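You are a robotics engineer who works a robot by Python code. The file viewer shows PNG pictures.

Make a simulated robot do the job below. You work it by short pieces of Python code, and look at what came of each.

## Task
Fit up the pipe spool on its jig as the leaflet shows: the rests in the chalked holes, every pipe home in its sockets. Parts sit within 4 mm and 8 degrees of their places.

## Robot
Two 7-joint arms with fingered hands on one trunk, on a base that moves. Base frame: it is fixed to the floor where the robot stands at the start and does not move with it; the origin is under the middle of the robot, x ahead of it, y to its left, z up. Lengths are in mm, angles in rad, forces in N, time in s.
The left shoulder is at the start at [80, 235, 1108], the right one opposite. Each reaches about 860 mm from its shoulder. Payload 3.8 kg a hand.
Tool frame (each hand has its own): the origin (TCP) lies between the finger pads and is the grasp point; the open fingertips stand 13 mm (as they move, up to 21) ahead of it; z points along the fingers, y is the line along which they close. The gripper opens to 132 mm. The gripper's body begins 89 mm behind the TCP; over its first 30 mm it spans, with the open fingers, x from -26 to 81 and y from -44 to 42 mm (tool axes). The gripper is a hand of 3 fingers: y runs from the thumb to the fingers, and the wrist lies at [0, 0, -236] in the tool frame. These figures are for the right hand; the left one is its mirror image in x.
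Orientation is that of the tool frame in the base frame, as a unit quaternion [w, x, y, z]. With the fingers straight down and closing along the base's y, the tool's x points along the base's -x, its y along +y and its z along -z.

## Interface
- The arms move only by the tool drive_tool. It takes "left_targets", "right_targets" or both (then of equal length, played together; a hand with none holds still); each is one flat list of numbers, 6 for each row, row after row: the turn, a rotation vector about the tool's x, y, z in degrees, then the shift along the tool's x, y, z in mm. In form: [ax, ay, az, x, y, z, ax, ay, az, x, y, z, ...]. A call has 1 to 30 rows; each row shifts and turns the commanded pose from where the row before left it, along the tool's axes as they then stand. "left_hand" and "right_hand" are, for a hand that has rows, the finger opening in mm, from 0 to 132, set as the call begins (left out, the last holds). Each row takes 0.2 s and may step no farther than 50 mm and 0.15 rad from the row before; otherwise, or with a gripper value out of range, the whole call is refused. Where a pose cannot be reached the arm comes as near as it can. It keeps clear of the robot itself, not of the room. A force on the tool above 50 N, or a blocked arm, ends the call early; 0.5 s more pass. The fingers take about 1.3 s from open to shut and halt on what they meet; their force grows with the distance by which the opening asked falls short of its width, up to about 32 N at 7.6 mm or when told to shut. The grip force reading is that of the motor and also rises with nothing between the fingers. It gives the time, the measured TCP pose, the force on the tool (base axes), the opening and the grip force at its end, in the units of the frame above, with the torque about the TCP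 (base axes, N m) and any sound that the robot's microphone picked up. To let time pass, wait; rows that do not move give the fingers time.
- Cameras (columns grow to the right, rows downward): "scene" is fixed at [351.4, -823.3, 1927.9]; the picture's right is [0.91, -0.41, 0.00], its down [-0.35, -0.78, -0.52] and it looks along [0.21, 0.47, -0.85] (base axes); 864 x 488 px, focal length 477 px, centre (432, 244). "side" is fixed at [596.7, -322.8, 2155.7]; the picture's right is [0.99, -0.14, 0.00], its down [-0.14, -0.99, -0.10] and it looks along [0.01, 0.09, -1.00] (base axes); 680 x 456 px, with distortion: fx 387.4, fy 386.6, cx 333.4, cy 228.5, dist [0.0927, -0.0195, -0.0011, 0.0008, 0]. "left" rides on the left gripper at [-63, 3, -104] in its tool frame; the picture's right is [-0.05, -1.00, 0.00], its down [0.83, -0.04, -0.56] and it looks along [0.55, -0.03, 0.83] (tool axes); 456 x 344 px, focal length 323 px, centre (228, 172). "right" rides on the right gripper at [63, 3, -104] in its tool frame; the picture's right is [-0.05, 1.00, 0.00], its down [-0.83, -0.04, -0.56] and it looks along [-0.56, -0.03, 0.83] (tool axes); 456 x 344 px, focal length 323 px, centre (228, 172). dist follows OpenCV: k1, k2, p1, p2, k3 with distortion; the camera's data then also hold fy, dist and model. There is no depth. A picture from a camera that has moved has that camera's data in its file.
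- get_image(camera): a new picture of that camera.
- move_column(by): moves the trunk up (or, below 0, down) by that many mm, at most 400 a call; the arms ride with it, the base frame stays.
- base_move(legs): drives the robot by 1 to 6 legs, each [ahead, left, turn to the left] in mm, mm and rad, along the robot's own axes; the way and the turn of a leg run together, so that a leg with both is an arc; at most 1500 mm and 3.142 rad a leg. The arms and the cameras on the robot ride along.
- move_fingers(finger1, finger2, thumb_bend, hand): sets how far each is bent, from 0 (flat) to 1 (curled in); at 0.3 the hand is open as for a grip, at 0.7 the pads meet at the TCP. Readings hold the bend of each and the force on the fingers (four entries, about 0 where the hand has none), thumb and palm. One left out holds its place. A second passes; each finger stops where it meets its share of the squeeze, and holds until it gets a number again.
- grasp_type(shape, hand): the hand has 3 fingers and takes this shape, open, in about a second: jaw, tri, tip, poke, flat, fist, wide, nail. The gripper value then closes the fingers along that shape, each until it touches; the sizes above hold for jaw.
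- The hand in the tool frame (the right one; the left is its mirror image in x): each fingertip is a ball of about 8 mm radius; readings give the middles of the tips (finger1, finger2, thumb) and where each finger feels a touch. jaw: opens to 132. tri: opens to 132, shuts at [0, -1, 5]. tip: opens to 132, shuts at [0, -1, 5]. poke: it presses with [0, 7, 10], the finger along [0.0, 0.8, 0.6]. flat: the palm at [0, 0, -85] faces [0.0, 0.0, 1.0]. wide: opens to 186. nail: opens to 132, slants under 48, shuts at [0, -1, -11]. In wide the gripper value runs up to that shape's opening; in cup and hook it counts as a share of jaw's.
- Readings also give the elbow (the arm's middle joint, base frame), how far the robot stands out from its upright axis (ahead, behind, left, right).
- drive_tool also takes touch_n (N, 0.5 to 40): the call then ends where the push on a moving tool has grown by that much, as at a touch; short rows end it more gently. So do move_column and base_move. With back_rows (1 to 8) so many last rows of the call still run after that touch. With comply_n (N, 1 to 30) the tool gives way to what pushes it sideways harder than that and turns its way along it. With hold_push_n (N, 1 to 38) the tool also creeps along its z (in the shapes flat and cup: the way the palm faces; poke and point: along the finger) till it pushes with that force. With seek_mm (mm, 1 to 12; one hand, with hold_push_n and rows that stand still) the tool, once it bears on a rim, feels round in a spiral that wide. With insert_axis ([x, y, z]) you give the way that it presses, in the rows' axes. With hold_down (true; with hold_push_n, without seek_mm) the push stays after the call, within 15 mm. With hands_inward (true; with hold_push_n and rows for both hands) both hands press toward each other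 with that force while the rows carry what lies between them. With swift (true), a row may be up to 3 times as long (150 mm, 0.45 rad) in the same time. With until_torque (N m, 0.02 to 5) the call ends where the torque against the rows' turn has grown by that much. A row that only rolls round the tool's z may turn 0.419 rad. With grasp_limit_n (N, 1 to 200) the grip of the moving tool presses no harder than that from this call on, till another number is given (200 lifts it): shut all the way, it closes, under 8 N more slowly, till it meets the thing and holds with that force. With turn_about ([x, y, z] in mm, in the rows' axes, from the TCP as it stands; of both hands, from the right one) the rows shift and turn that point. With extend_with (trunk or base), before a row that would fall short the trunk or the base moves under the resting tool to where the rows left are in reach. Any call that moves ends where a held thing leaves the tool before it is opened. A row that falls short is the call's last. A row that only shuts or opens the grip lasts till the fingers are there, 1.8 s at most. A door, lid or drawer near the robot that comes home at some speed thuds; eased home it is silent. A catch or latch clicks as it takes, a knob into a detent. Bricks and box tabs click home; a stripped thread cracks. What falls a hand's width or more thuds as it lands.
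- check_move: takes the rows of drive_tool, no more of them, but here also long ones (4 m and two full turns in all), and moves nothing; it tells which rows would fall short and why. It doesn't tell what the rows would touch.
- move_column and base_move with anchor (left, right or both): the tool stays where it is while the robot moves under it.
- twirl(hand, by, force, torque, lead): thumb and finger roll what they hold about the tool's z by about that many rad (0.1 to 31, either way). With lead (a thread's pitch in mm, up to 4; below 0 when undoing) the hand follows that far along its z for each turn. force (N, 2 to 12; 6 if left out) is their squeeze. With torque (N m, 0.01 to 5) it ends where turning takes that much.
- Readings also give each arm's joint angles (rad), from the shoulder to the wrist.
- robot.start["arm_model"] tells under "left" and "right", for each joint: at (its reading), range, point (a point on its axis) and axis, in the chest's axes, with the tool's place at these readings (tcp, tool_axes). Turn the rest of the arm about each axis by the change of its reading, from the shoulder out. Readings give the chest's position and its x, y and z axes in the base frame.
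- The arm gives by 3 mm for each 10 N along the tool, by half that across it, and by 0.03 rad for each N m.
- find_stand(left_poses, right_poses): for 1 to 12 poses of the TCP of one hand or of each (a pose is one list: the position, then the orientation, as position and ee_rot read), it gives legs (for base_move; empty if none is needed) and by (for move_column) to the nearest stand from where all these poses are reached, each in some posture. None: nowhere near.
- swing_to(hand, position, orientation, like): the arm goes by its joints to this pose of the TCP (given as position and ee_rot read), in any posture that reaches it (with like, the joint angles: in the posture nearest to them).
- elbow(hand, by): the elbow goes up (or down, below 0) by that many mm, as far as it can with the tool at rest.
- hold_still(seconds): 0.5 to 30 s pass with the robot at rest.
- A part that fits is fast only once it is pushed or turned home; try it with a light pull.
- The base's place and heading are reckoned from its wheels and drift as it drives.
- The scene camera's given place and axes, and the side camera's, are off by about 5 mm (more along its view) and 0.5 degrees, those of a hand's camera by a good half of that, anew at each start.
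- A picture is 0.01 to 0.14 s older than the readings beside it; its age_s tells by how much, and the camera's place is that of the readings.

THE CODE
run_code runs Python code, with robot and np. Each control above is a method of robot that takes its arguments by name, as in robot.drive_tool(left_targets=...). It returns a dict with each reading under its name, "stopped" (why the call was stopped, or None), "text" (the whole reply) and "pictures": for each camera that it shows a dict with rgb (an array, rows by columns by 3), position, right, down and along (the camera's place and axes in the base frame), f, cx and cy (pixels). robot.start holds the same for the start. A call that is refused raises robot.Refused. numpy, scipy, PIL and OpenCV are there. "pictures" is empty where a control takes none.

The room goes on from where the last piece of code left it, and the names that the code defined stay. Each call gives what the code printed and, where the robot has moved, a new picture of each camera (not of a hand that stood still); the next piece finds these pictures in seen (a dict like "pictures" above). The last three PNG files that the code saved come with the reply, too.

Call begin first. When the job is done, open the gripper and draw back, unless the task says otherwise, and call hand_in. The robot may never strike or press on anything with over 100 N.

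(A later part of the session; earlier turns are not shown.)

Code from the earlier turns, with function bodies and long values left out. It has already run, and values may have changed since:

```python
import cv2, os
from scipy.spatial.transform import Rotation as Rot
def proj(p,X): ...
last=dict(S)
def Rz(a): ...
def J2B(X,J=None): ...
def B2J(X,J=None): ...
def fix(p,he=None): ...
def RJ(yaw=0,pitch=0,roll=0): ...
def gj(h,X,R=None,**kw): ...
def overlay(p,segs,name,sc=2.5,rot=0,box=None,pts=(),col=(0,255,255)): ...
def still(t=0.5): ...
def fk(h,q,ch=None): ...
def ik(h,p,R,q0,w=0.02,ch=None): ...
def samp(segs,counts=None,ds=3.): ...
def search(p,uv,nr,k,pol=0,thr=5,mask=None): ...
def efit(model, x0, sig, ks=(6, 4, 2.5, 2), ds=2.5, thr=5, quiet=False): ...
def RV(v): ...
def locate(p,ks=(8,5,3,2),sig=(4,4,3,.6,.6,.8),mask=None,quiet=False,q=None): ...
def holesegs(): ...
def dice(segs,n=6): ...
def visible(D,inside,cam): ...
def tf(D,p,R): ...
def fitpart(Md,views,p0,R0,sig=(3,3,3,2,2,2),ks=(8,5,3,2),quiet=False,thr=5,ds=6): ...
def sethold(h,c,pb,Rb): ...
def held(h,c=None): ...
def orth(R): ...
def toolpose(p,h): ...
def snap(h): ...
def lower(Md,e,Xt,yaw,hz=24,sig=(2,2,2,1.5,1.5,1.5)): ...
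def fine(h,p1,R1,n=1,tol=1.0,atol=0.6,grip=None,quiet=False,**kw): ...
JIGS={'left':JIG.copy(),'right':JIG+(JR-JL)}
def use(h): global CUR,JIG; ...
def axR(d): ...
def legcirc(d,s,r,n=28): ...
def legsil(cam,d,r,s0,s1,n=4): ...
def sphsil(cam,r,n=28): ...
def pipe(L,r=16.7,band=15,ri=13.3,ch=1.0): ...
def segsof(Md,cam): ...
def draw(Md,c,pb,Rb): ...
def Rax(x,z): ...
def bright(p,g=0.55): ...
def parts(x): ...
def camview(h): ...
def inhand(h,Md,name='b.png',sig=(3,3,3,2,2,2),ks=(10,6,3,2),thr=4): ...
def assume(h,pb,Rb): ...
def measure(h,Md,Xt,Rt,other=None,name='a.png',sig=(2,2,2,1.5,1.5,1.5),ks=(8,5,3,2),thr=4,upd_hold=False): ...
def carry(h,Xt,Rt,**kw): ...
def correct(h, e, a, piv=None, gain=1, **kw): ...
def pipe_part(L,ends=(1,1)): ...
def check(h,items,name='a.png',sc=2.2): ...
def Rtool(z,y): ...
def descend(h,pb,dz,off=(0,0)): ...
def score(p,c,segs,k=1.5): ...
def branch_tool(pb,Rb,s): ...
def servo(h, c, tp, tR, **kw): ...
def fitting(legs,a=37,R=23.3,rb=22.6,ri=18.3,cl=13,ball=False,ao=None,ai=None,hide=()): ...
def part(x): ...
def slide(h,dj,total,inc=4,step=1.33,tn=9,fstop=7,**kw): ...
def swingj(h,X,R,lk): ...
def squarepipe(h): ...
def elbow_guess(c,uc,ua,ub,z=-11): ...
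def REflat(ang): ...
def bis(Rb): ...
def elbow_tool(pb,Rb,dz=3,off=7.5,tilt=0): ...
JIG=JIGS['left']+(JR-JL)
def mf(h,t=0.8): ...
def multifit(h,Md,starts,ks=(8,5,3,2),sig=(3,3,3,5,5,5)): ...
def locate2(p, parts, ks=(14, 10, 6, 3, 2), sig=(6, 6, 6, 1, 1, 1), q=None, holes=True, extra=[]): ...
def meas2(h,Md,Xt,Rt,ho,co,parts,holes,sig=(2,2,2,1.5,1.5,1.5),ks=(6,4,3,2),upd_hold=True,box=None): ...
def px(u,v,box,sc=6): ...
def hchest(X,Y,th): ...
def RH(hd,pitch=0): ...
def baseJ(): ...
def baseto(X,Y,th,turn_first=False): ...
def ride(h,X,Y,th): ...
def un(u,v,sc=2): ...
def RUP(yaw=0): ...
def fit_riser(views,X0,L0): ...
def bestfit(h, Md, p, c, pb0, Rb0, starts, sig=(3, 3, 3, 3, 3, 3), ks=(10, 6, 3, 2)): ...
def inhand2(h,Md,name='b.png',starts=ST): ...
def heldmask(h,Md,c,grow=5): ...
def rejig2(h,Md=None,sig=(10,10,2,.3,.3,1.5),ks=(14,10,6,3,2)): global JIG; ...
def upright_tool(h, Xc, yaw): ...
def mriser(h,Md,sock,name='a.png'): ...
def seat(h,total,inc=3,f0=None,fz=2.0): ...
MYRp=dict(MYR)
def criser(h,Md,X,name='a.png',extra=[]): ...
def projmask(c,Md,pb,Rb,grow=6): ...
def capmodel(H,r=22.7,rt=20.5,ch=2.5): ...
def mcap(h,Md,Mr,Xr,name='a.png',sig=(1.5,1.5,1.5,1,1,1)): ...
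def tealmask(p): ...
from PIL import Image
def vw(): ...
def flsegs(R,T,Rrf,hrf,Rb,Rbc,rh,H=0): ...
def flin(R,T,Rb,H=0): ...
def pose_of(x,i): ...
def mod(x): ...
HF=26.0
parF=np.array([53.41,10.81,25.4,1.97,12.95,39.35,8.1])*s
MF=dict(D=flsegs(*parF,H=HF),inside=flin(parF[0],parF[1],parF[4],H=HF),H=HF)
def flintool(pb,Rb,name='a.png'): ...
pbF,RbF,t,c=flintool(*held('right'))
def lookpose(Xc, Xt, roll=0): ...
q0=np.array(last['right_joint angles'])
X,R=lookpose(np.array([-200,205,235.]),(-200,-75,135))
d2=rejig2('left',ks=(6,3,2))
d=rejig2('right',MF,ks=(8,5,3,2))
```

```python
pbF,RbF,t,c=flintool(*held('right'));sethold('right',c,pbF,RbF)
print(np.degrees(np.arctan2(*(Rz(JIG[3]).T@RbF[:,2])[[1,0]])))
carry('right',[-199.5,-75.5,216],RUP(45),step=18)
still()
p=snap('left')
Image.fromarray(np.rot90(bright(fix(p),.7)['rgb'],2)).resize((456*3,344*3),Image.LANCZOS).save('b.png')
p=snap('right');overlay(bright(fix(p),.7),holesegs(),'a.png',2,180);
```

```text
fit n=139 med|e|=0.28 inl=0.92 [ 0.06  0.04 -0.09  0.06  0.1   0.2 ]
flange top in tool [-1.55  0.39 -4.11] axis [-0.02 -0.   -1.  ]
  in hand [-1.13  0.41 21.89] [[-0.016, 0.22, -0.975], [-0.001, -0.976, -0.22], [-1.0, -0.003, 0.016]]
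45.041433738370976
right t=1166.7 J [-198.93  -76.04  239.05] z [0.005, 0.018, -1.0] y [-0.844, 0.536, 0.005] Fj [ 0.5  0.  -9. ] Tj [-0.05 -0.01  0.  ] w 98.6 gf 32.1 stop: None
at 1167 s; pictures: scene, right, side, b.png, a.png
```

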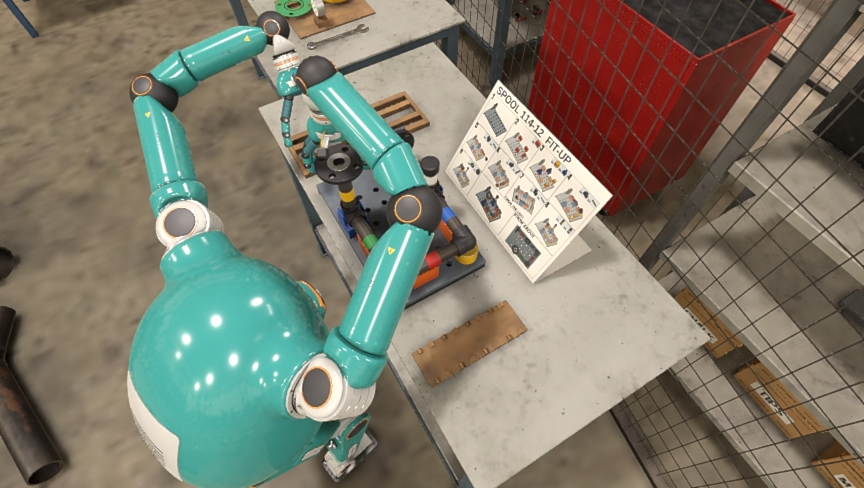

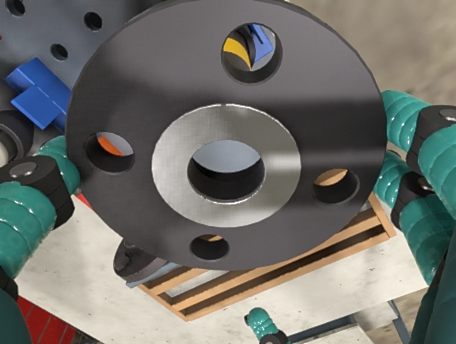

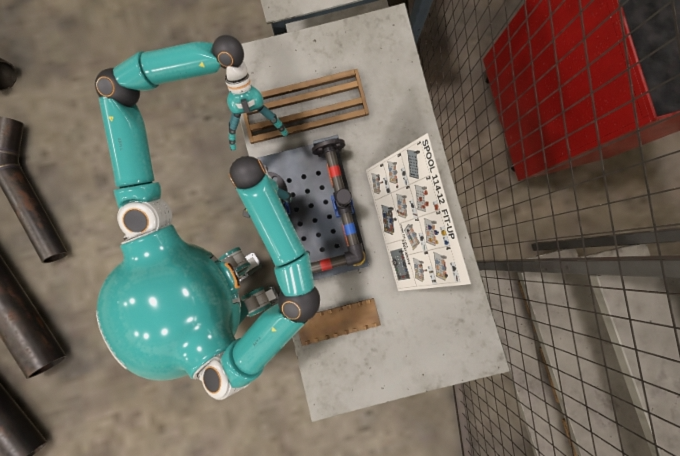

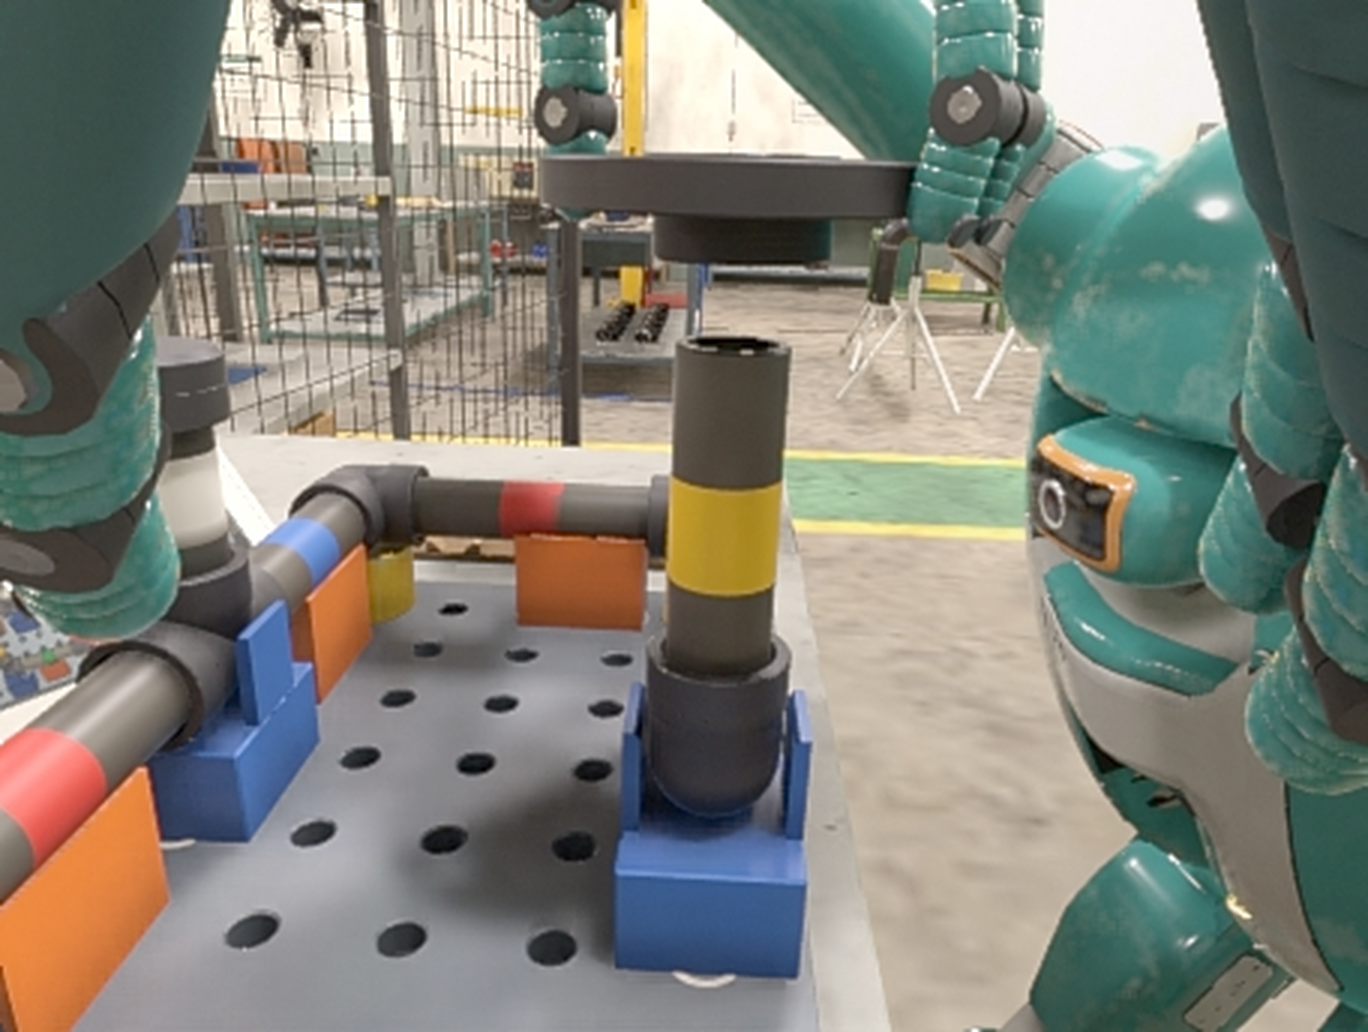

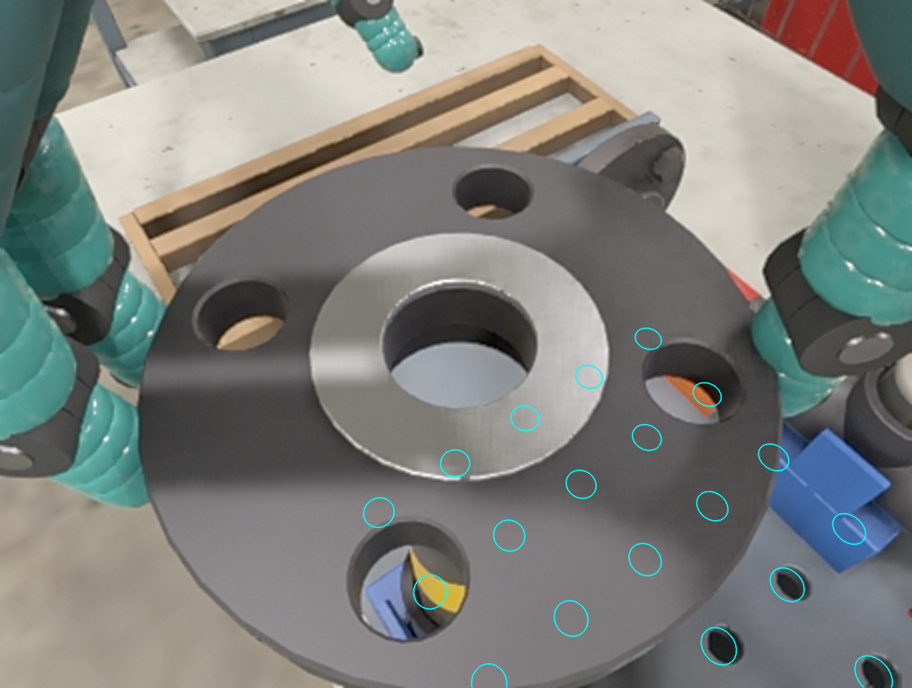

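```python
def flmodel(H=26.,T=12.0,rhub=24.6,R=54.0):
    d=(1,0,0)
    D=np.concatenate([flsegs(parF[0],T,*parF[2:],H=H),dice([legcirc(d,0,rhub,n=28)])])
    def inside(P,e=.3):
        rr=np.hypot(P[...,1],P[...,2]);x=P[...,0]
        return ((x>H-T+e)&(x<H-e)&(rr<R-e-.3))|((x>e)&(x<H-e)&(rr<rhub-e))|((x>H-1)&(x<H+1.7)&(rr<25))
    return dict(D=D,inside=inside,H=H,sil=lambda cam:np.concatenate([legsil(cam,d,R,H-T+1,H-1,2),legsil(cam,d,rhub,1,H-T-1,2)]))
pbF,RbF,t,c=flintool(*held('right'));sethold('right',c,pbF,RbF)
XFr=B2J(pbF);RFj=Rz(JIG[3]).T@RbF;print('right says mouth',XFr,'lean',np.degrees(np.cross([0,0,1.],RFj[:,0])))
use('left')
p=snap('left');c=locate(p,mask=projmask(fix(p),MYRp,J2B([-200,-75.5,139.5]),RUP()))
top0=J2B(XFr+RFj[:,0]*HF);R0=Rz(JIG[3])@RFj
def mk(x):
    Md=flmodel(*x[6:9]);Rb=RV(x[3:6])@R0;pb=top0+x[:3]-Rb[:,0]*x[6];return Md,pb,Rb
x0=np.r_[np.zeros(6),26,12,24.6]
for ks in [(6,4),(3,2,2)]:
    Md,pb,Rb=mk(x0);cam=Rb.T@(c['position']-pb);v=visible(np.concatenate([Md['D'],Md['sil'](cam)]),Md['inside'],cam)
    def mod(x):
        Md,pb,Rb=mk(x);cam=Rb.T@(c['position']-pb);return [(p,c,tf(np.concatenate([Md['D'],Md['sil'](cam)])[v],pb,Rb),0,tealmask(p))]
    x0=efit(mod,x0,[2,1.5,2,1,1,.1,1.5,1,1],ks=ks,ds=2,thr=3)
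Md,pb,Rb=mk(x0);print('left says mouth',B2J(pb),np.degrees(np.cross([0,0,1.],Rz(JIG[3]).T@Rb[:,0])))
ps,Rs,s2=fitpart(MYRp,[(p,c)],J2B([-200,-75.5,139.5]),RUP(),sig=(2,1,1,.5,1,.1),ks=(4,3,2,2),thr=3)
print('riser top',B2J(ps+Rs[:,0]*55))
overlay(bright(c,.7),list(mod(x0)[0][2])+list(s2[0]),'b.png',6,180,box=(130,190,300,310));use('right')
```

```text
fit n=138 med|e|=0.26 inl=0.88 [-0.02 -0.14 -0.   -0.27 -0.02 -0.11]
flange top in tool [-1.62  0.41 -4.14] axis [-0.02  0.   -1.  ]
  in hand [-1.06  0.37 21.85] [[-0.022, 0.222, -0.975], [0.001, -0.975, -0.222], [-1.0, -0.006, 0.021]]
right says mouth [-198.94  -73.59  218.14] lean [-0.14  0.29  0.  ]
  fit n=262 med|e|=0.26 inl=0.96 [ 0.35 -0.03  1.08  0.11  0.25 -0.01]
  fit n=186 med|e|=0.66 inl=0.63 [-1.13 -0.39 -1.51  1.19  0.   -0.   24.86 12.33 23.32]
  fit n=155 med|e|=0.38 inl=0.87 [-1.99 -0.53 -1.92  1.86  0.76 -0.   24.5  12.7  23.14]
left says mouth [-201.21  -73.09  217.74] [ 1.79  0.86 -0.  ]
  fit n=94 med|e|=0.43 inl=0.88 [-0.   -0.05 -0.07  0.11  0.04  0.  ]
riser top [-200.51  -75.98  194.71]
at 1168 s; pictures: scene, side, a.png, b.png
```

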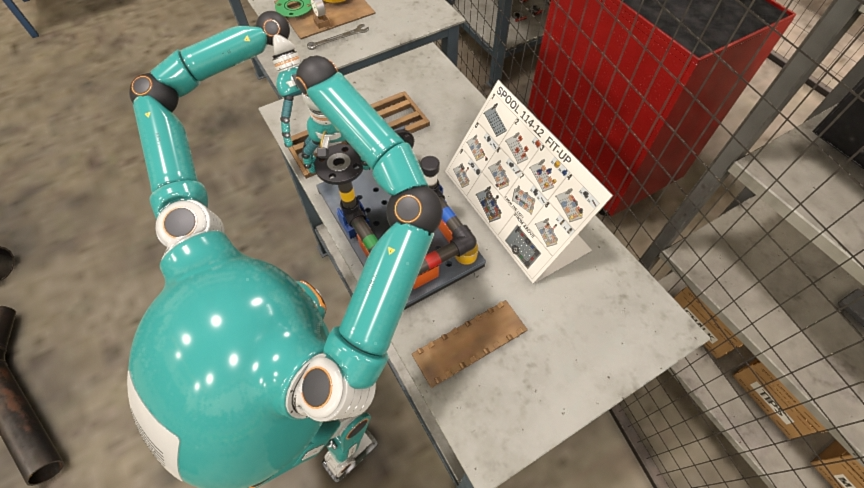

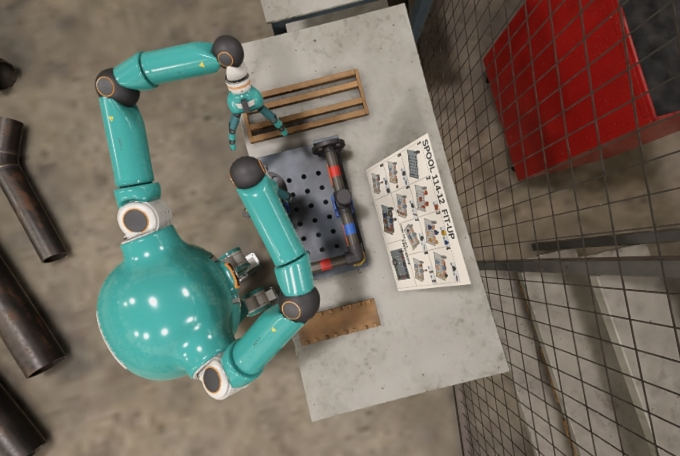

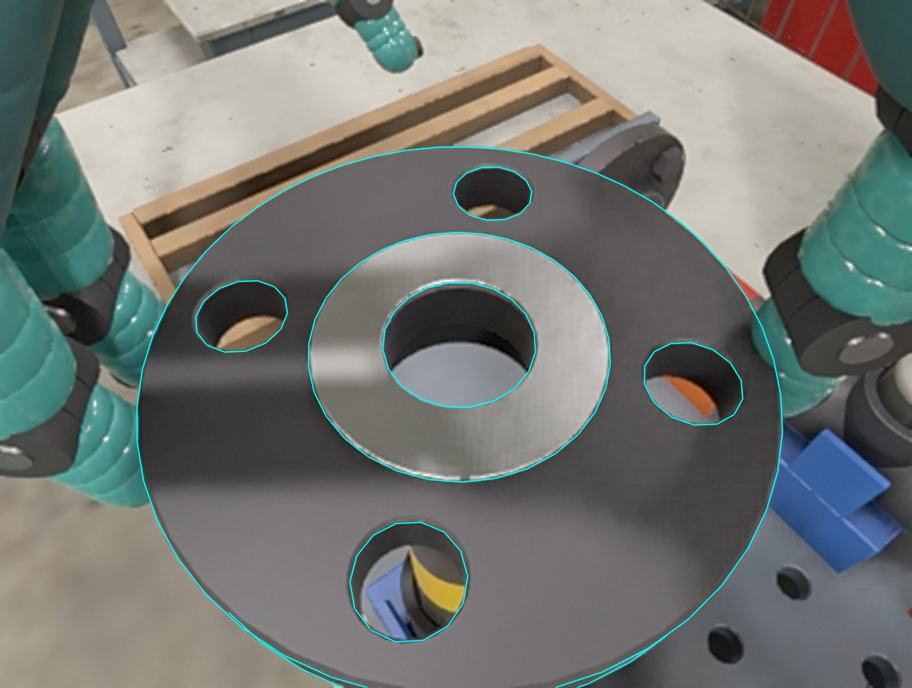

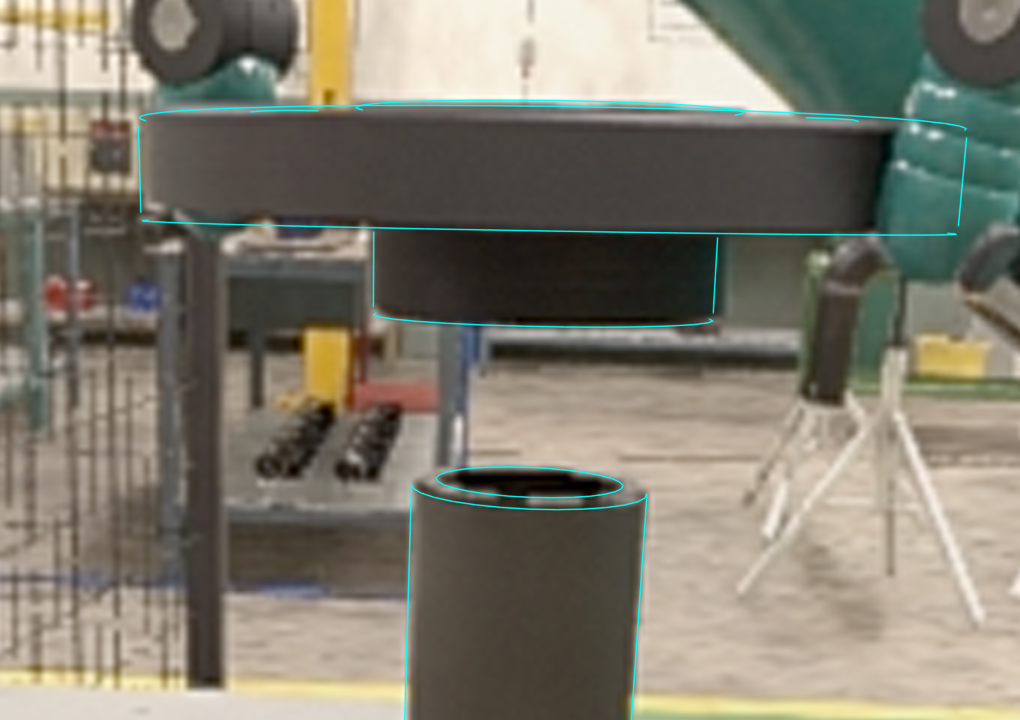

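```python
HF2=24.5
MF2=flmodel(24.5,12.7,23.15)
VL=[(p,c)]
use('left');q0=np.array(last['left_joint angles'])
for Xc,rl in [((-70,175,225),0),((-40,160,225),0),((-70,175,225),-15),((-70,175,225),15),((-20,140,225),-20),((-20,140,225),20)]:
    X,R=lookpose(np.array(Xc,float),(-200,-75,135),rl)
    q,e=ik('left',J2B(X),R,q0);pts=fk('left',q)[2]
    tips=[B2J(J2B(X)+R@np.array(t_)) .round() for t_ in([0,75,5],[0,-75,5])]
    print(Xc,rl,X.round(),np.round(q,2),round(e,1),'wrist',B2J(pts[5]).round(),tips)
use('right')
```

```text
(-70, 175, 225) 0 [-120.   72.  183.] [ 2.23  1.19 -1.62  1.02 -0.6   1.96 -0.29] 0.0 wrist [-52. 203. 368.] [array([-188.,  104.,  179.]), array([-55.,  35., 179.])]
(-40, 160, 225) 0 [-102.   64.  184.] [ 2.5   0.95 -2.37  0.83 -0.18  1.96 -0.69] 0.3 wrist [-19. 186. 368.] [array([-166.,  103.,  180.]), array([-42.,  19., 180.])]
(-70, 175, 225) -15 [-121.   73.  183.] [ 2.56  0.95 -2.52  0.91 -0.14  1.96 -0.45] 4.9 wrist [-28. 188. 364.] [array([-190.,   99.,  197.]), array([-56.,  42., 160.])]
(-70, 175, 225) 15 [-119.   72.  184.] [ 2.09  1.3  -1.38  1.15 -0.64  1.86 -0.41] 0.0 wrist [-80. 219. 364.] [array([-181.,  107.,  162.]), array([-58.,  30., 199.])]
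(-20, 140, 225) -20 [-92.  52. 182.] [ 2.56  0.82 -2.52  0.86 -0.19  1.96 -0.53] 29.9 wrist [  1. 131. 366.] [array([-154.,   89.,  203.]), array([-36.,  11., 154.])]
(-20, 140, 225) 20 [-90.  49. 184.] [ 2.17  1.1  -1.52  0.9  -0.59  1.96 -0.72] 0.0 wrist [-28. 193. 361.] [array([-140.,   97.,  156.]), array([-42.,  -5., 205.])]
at 1168 s; pictures: none, as the robot has not moved
```

```python
use('left')
POSE_A=lookpose(np.array([-200,205,228.]),(-200,-75,135))
POSE_B=lookpose(np.array([-55,170,225.]),(-200,-75,135),20)
gj('left',*POSE_B,step=25)
def lview():
    still();p=snap('left');c=locate(p,mask=projmask(fix(p),MYRp,J2B([-200,-75.5,139.5]),RUP()),quiet=True);p['mask']=tealmask(p);return p,c
def ljoint(views,Xf,Rfj,riser=True,name='b.png',sigR=(2,2,1,1.5,1.5,.1)):
    pb,Rb,s1=fitpart(MF2,views,J2B(Xf),Rz(JIG[3])@Rfj,sig=(2,2,2,1.5,1.5,.3),ks=(5,3,2,2),thr=3,ds=2)
    vs=[]
    for p,c in views:
        p2=dict(p);m=np.zeros(p['rgb'].shape[:2],np.uint8);uv=proj(c,tf(MF2['D'],pb,Rb).reshape(-1,3))
        cv2.fillConvexPoly(m,cv2.convexHull(np.round(uv).astype(np.int32)),1);p2['mask']=p['mask']|(cv2.dilate(m,np.ones((3,3),np.uint8))>0);vs.append((p2,c))
    ps,Rs,s2=fitpart(MYRp,vs,J2B([-200,-75.5,139.5]),RUP(),sig=sigR,ks=(4,3,2,2),thr=3,ds=2)
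    J=Rz(JIG[3]).T;ln=lambda R:np.degrees(np.cross([0,0,1.],J@R[:,0]))
    print('  mouth',B2J(pb),'lean',ln(Rb),'| riser top',B2J(ps+Rs[:,0]*55),'foot',B2J(ps-Rs[:,0]*55),'lean',ln(Rs),'holes',[len(c['vis']) for p,c in views])
    ims=[overlay(bright(c,.7),list(a)+list(b)+holesegs(),None,2,180) for (p,c),a,b in zip(views,s1,s2)]
    Image.fromarray(np.hstack(ims)).save(name)
    return B2J(pb),J@Rb,B2J(ps+Rs[:,0]*55),J@Rs
VL[0][0]['mask']=tealmask(VL[0][0])
VL=[VL[0],lview()]
Xf,Rfj,Xt,Rsj=ljoint(VL,B2J(pb),Rz(JIG[3]).T@Rb)
use('right')
```

```text
left t=1169.5 J [-110.6    66.81  185.7 ] z [-0.166, -0.644, -0.747] y [-0.75, 0.574, -0.329] Fj [ 0.5  0.  -0.1] Tj [0.   0.04 0.01] w 131.8 gf 0.0 stop: None
  fit n=209 med|e|=0.46 inl=0.82 [-0.05 -0.13 -0.02  0.13  0.07  0.  ]
  fit n=271 med|e|=0.48 inl=0.86 [0.01 0.16 0.04 0.37 0.1  0.  ]
  mouth [-201.12  -74.56  217.65] lean [ 1.73  1.17 -0.  ] | riser top [-200.68  -76.22  194.55] foot [-199.93  -74.81   84.57] lean [ 0.74 -0.39  0.  ] holes [17, 12]
at 1170 s; pictures: scene, left, side, b.png
```

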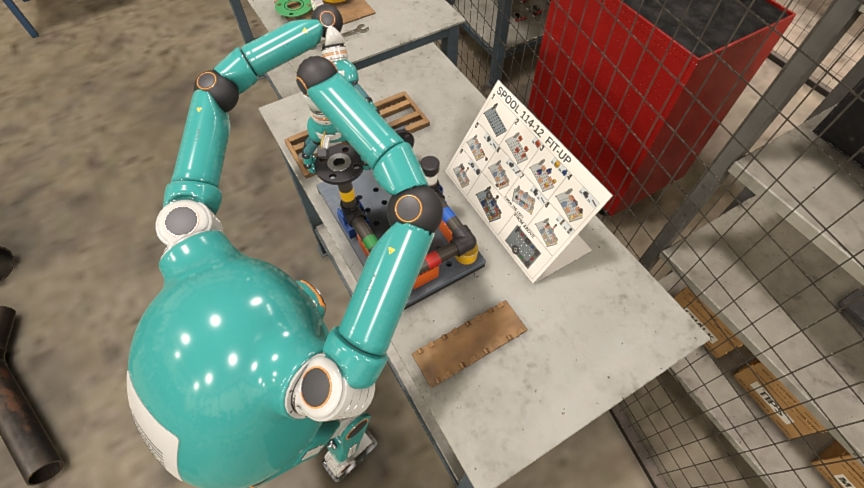

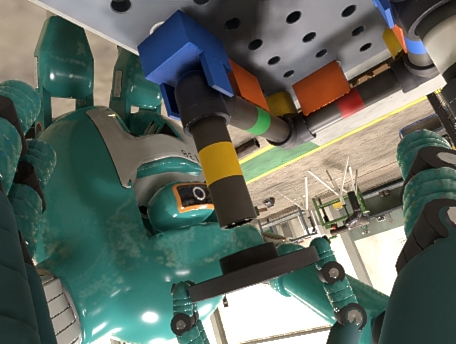

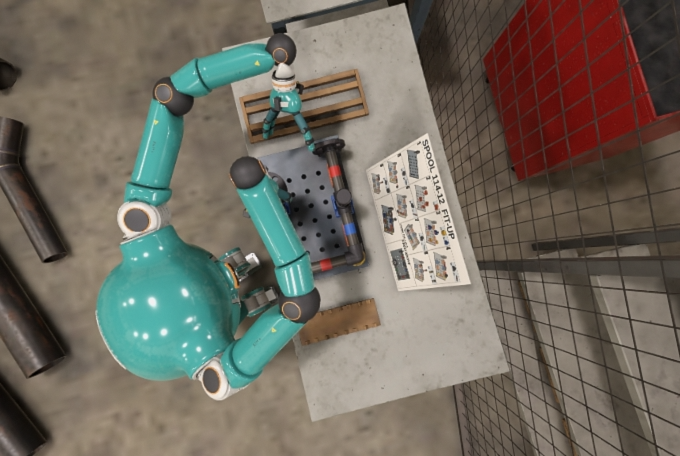

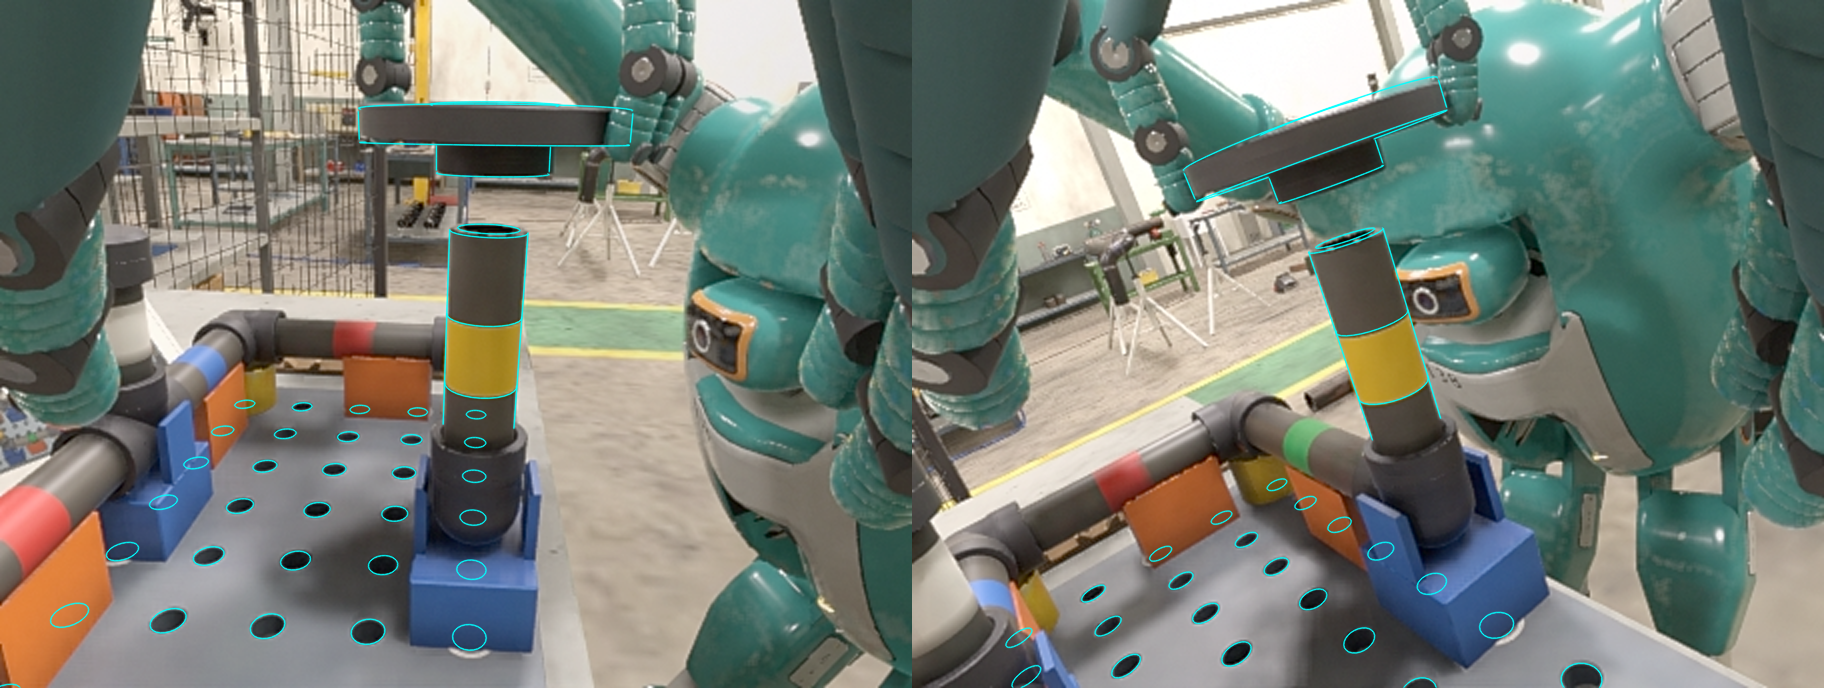

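```python
def rfit(name='a.png',starts=([0,0,0],[2,0,0],[-2,0,0],[0,2,0],[0,-2,0],[0,4,0],[0,-4,0])):
    still();p=snap('right');c=fix(p);c['tp'],c['tR']=p['tp'],p['tR'];p['mask']=tealmask(p)
    pb0,Rb0=held('right',c);res=[]
    for rv in starts:
        Rs=RV(c['tR']@np.array(rv,float))@Rb0;top=pb0+Rb0[:,0]*HF
        pb,Rb,segs=fitpart(MF,[(p,c)],top-Rs[:,0]*HF,Rs,sig=(5,5,5,6,6,4),ks=(6,4,2,2),thr=3,quiet=True,ds=3)
        P,Tn,C=samp(segs[0],None,3);uv=proj(c,P);t=proj(c,P+Tn*0.1)-uv;t/=np.linalg.norm(t,axis=1)[:,None]+1e-9
        s_,ok,g=search(p,np.clip(uv,-50,2000),np.c_[t[:,1],-t[:,0]],2,0,3,None);sc=np.mean(ok&(np.abs(s_)<.7))
        print('  ',rv,round(sc,2),c['tR'].T@(pb+Rb[:,0]*HF-c['tp']),np.round(c['tR'].T@Rb[:,0],3).tolist());res.append((sc,pb,Rb,segs))
    sc,pb,Rb,segs=max(res,key=lambda r:r[0]);sethold('right',c,pb,Rb)
    overlay(bright(c,.75),segs[0],name,3,180);J=Rz(JIG[3]).T
    print('lean',np.degrees(np.cross([0,0,1.],J@Rb[:,0])),'yaw',np.degrees(np.arctan2(*(J@Rb[:,2])[[1,0]])),'tool z',J@c['tR'][:,2])
rfit()
```

```text
[0, 0, 0] 0.62 [-1.67  0.39 -4.1 ] [-0.023, 0.002, -1.0]
   [2, 0, 0] 0.61 [-1.66  0.39 -4.1 ] [-0.023, 0.002, -1.0]
   [-2, 0, 0] 0.61 [-1.66  0.39 -4.12] [-0.023, 0.002, -1.0]
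   [0, 2, 0] 0.61 [-1.67  0.4  -4.09] [-0.023, 0.002, -1.0]
   [0, -2, 0] 0.61 [-1.66  0.4  -4.1 ] [-0.023, 0.002, -1.0]
   [0, 4, 0] 0.6 [-1.66  0.39 -4.11] [-0.023, 0.002, -1.0]
   [0, -4, 0] 0.61 [-1.66  0.39 -4.12] [-0.023, 0.002, -1.0]
  in hand [-1.06  0.34 21.9 ] [[-0.023, 0.222, -0.975], [0.002, -0.975, -0.223], [-1.0, -0.007, 0.022]]
lean [-0.21  0.35  0.  ] yaw 44.88899462841021 tool z [ 0.    0.02 -1.  ]
at 1171 s; pictures: scene, side, a.png
```

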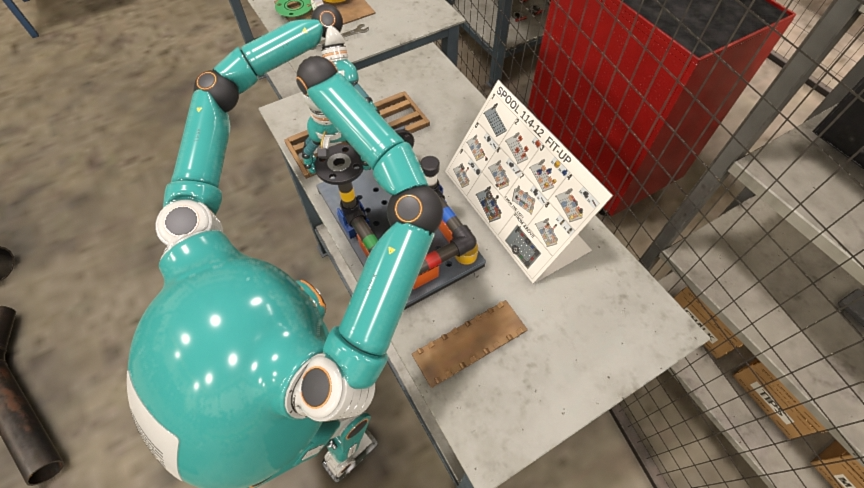

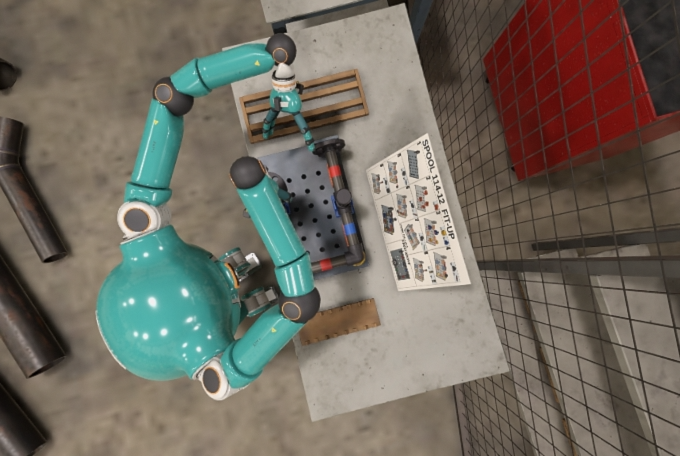

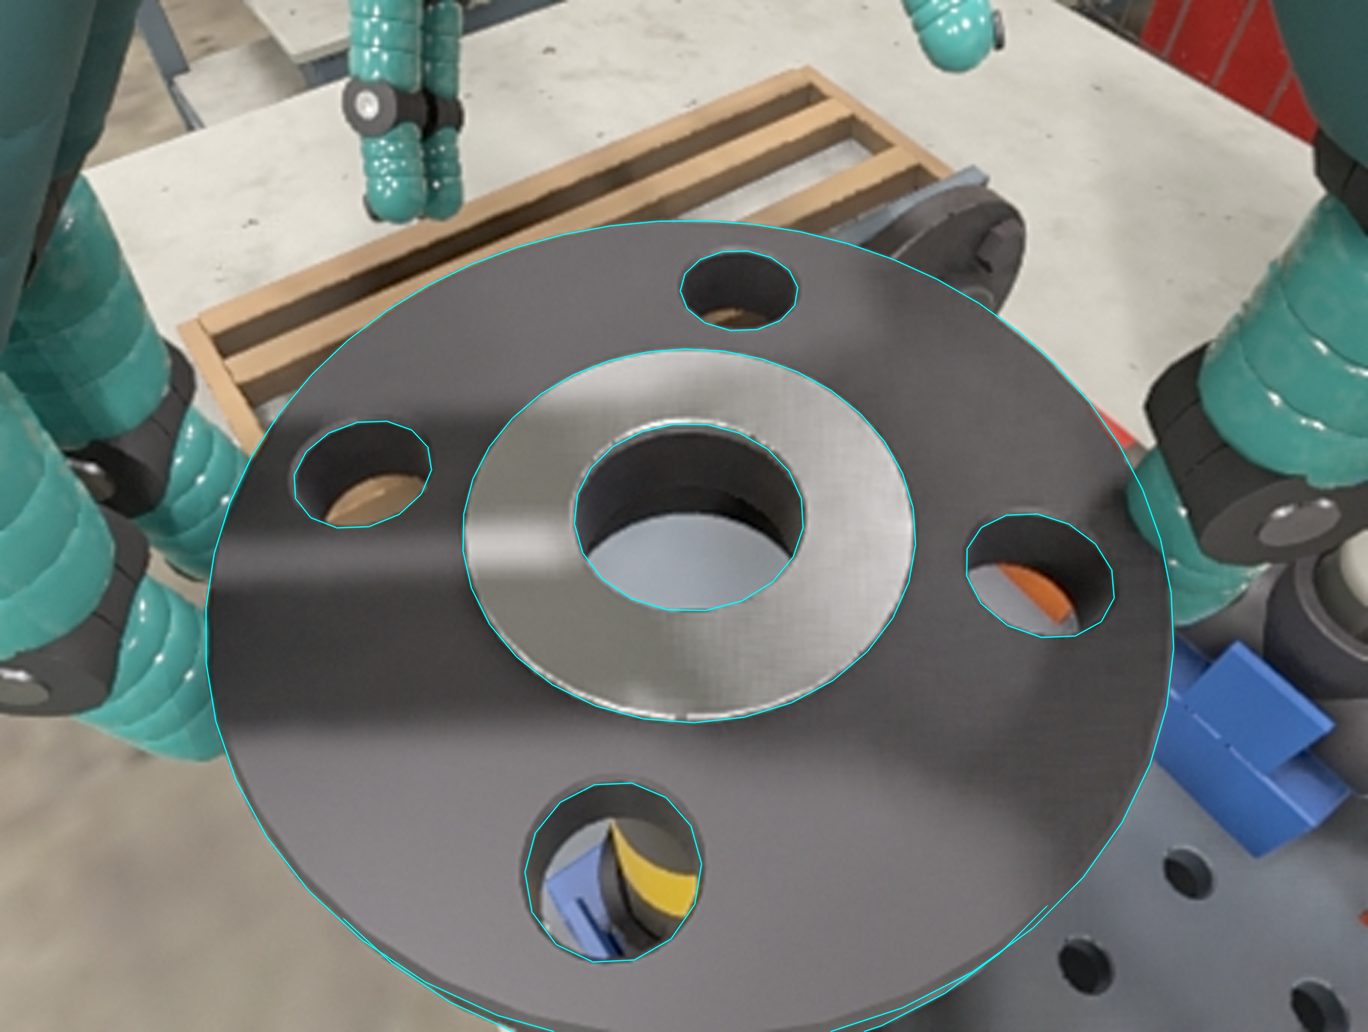

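```python
correct('right',[-0.45,1.6,17],[0.7,0.8,0],piv=held('right')[0],step=5)
use('left')
v1=lview();gj('left',*POSE_A,step=25);v2=lview()
Rfj=RV(np.array([-0.7,-0.8,0]))@Rfj
Xf,Rfj,Xt,Rsj=ljoint([v1,v2],Xf-[-0.45,1.6,17],Rfj)
use('right')
```

```text
right t=1171.7 J [-200.71  -78.34  221.25] z [0.019, 0.007, -1.0] y [-0.846, 0.534, -0.012] Fj [-0.3  0.6 -7.9] Tj [-0.06 -0.01  0.02] w 98.6 gf 32.4 stop: None
left t=1173.9 J [-197.91   92.12  186.1 ] z [0.004, -0.617, -0.787] y [-1.0, -0.006, -0.001] Fj [ 0.5  0.2 -0.1] Tj [0.01 0.01 0.04] w 131.8 gf 0.0 stop: None
  fit n=405 med|e|=0.48 inl=0.78 [ 0.05 -0.74  0.07  0.08  0.43 -0.  ]
  fit n=267 med|e|=0.47 inl=0.85 [ 0.   -0.02 -0.   -0.42  0.02  0.  ]
  mouth [-201.23  -77.89  199.77] lean [ 0.9   0.08 -0.  ] | riser top [-200.57  -75.24  194.22] foot [-200.13  -76.26   84.22] lean [-0.54 -0.23  0.  ] holes [12, 17]
at 1174 s; pictures: scene, right, left, side, b.png
```

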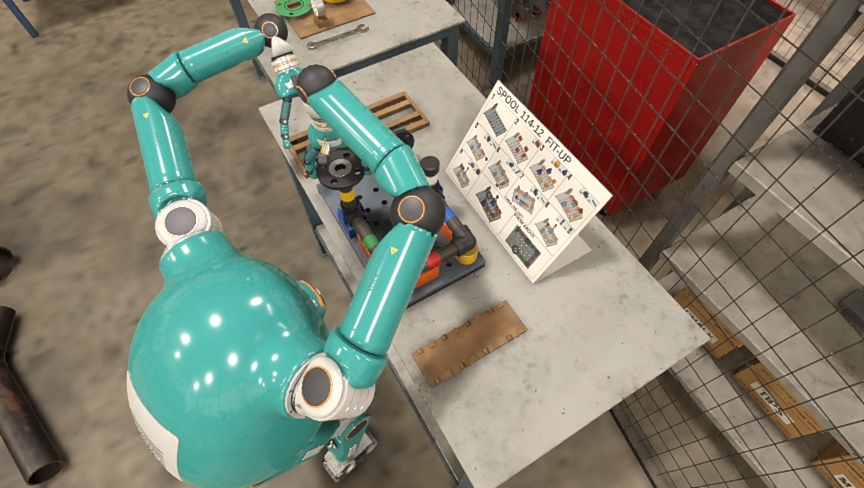

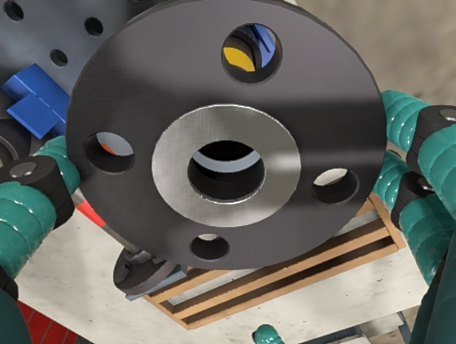

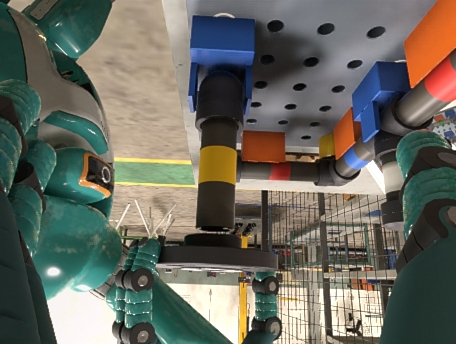

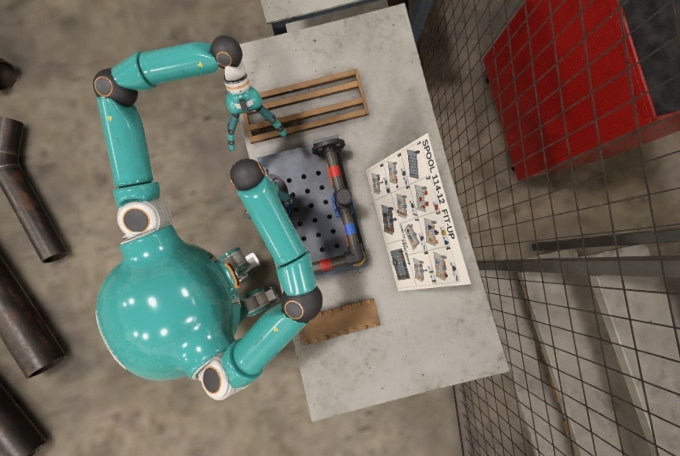

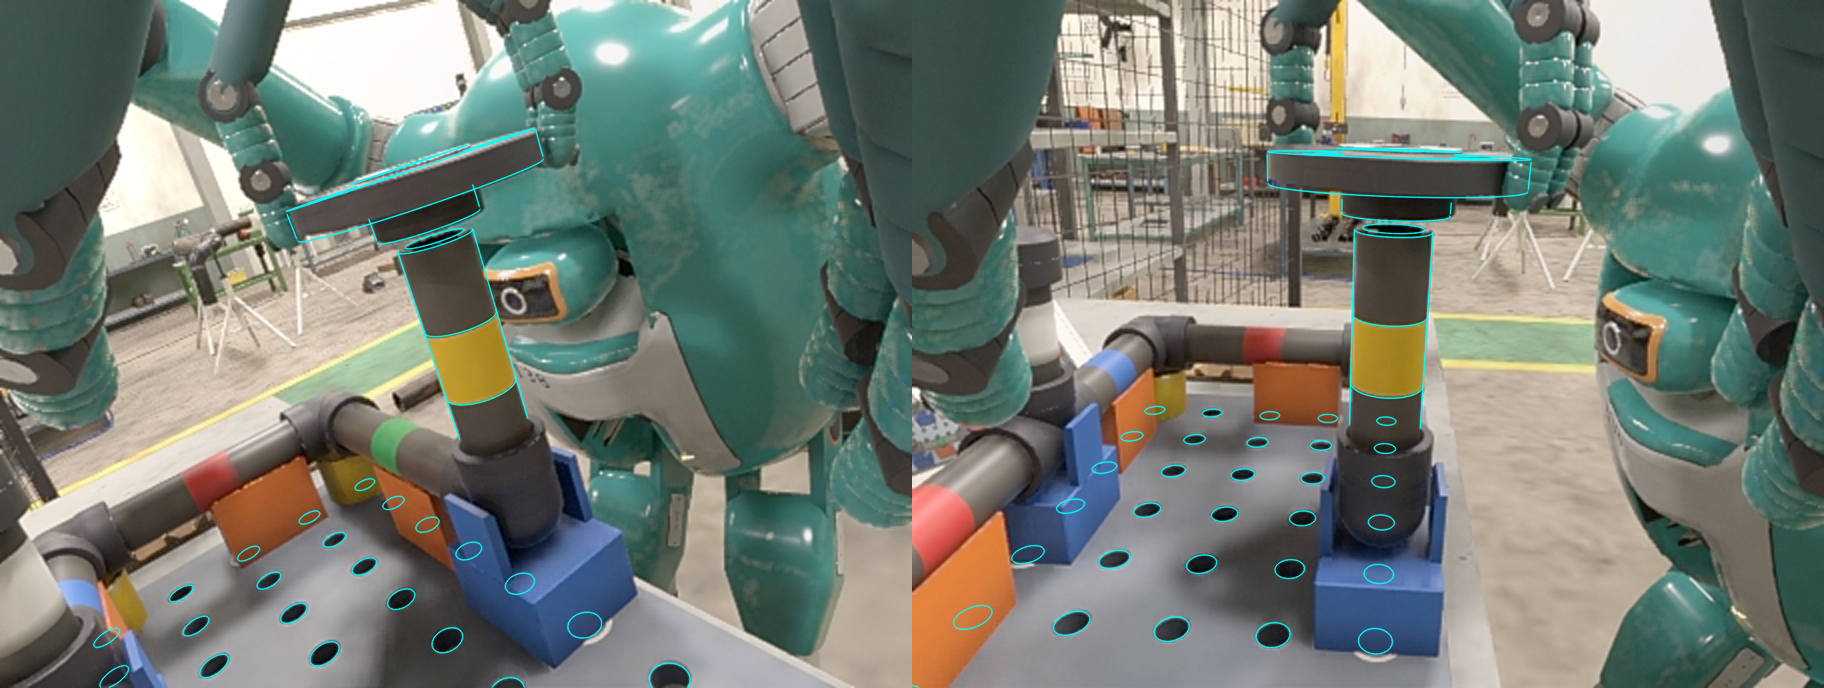

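```python
def borelook(gap,name='a.png',off=(0,0)):
    still();p=snap('right');c=fix(p);c['tp'],c['tR']=p['tp'],p['tR'];p['mask']=tealmask(p)
    pb0,Rb0=held('right',c)
    pb,Rb,segs=fitpart(MF,[(p,c)],pb0,Rb0,sig=(3,3,3,3,3,3),ks=(5,3,2,2),thr=3,quiet=True,ds=3);sethold('right',c,pb,Rb)
    mouth=pb+Rb[:,0]*(HF-HF2)
    cs=[tf(legcirc((1,0,0),0,17.6,n=60),mouth,Rb),tf(legcirc((1,0,0),-gap,16.7,n=60),mouth+Rz(JIG[3])@np.r_[off,0],Rb)]
    overlay(bright(c,.6),cs,name,10,180,box=(180,125,275,210))
    return p,c,mouth,Rb
p,c,mouth,Rb=borelook(5.55)
Image.fromarray(bright(c,.6)['rgb'][125:210,180:275][::-1,::-1]).resize((950,850),Image.BICUBIC).save('b.png')
```

```text
in hand [-1.07  0.37 21.98] [[-0.024, 0.222, -0.975], [0.0, -0.975, -0.222], [-1.0, -0.006, 0.023]]
at 1175 s; pictures: scene, side, a.png, b.png
```

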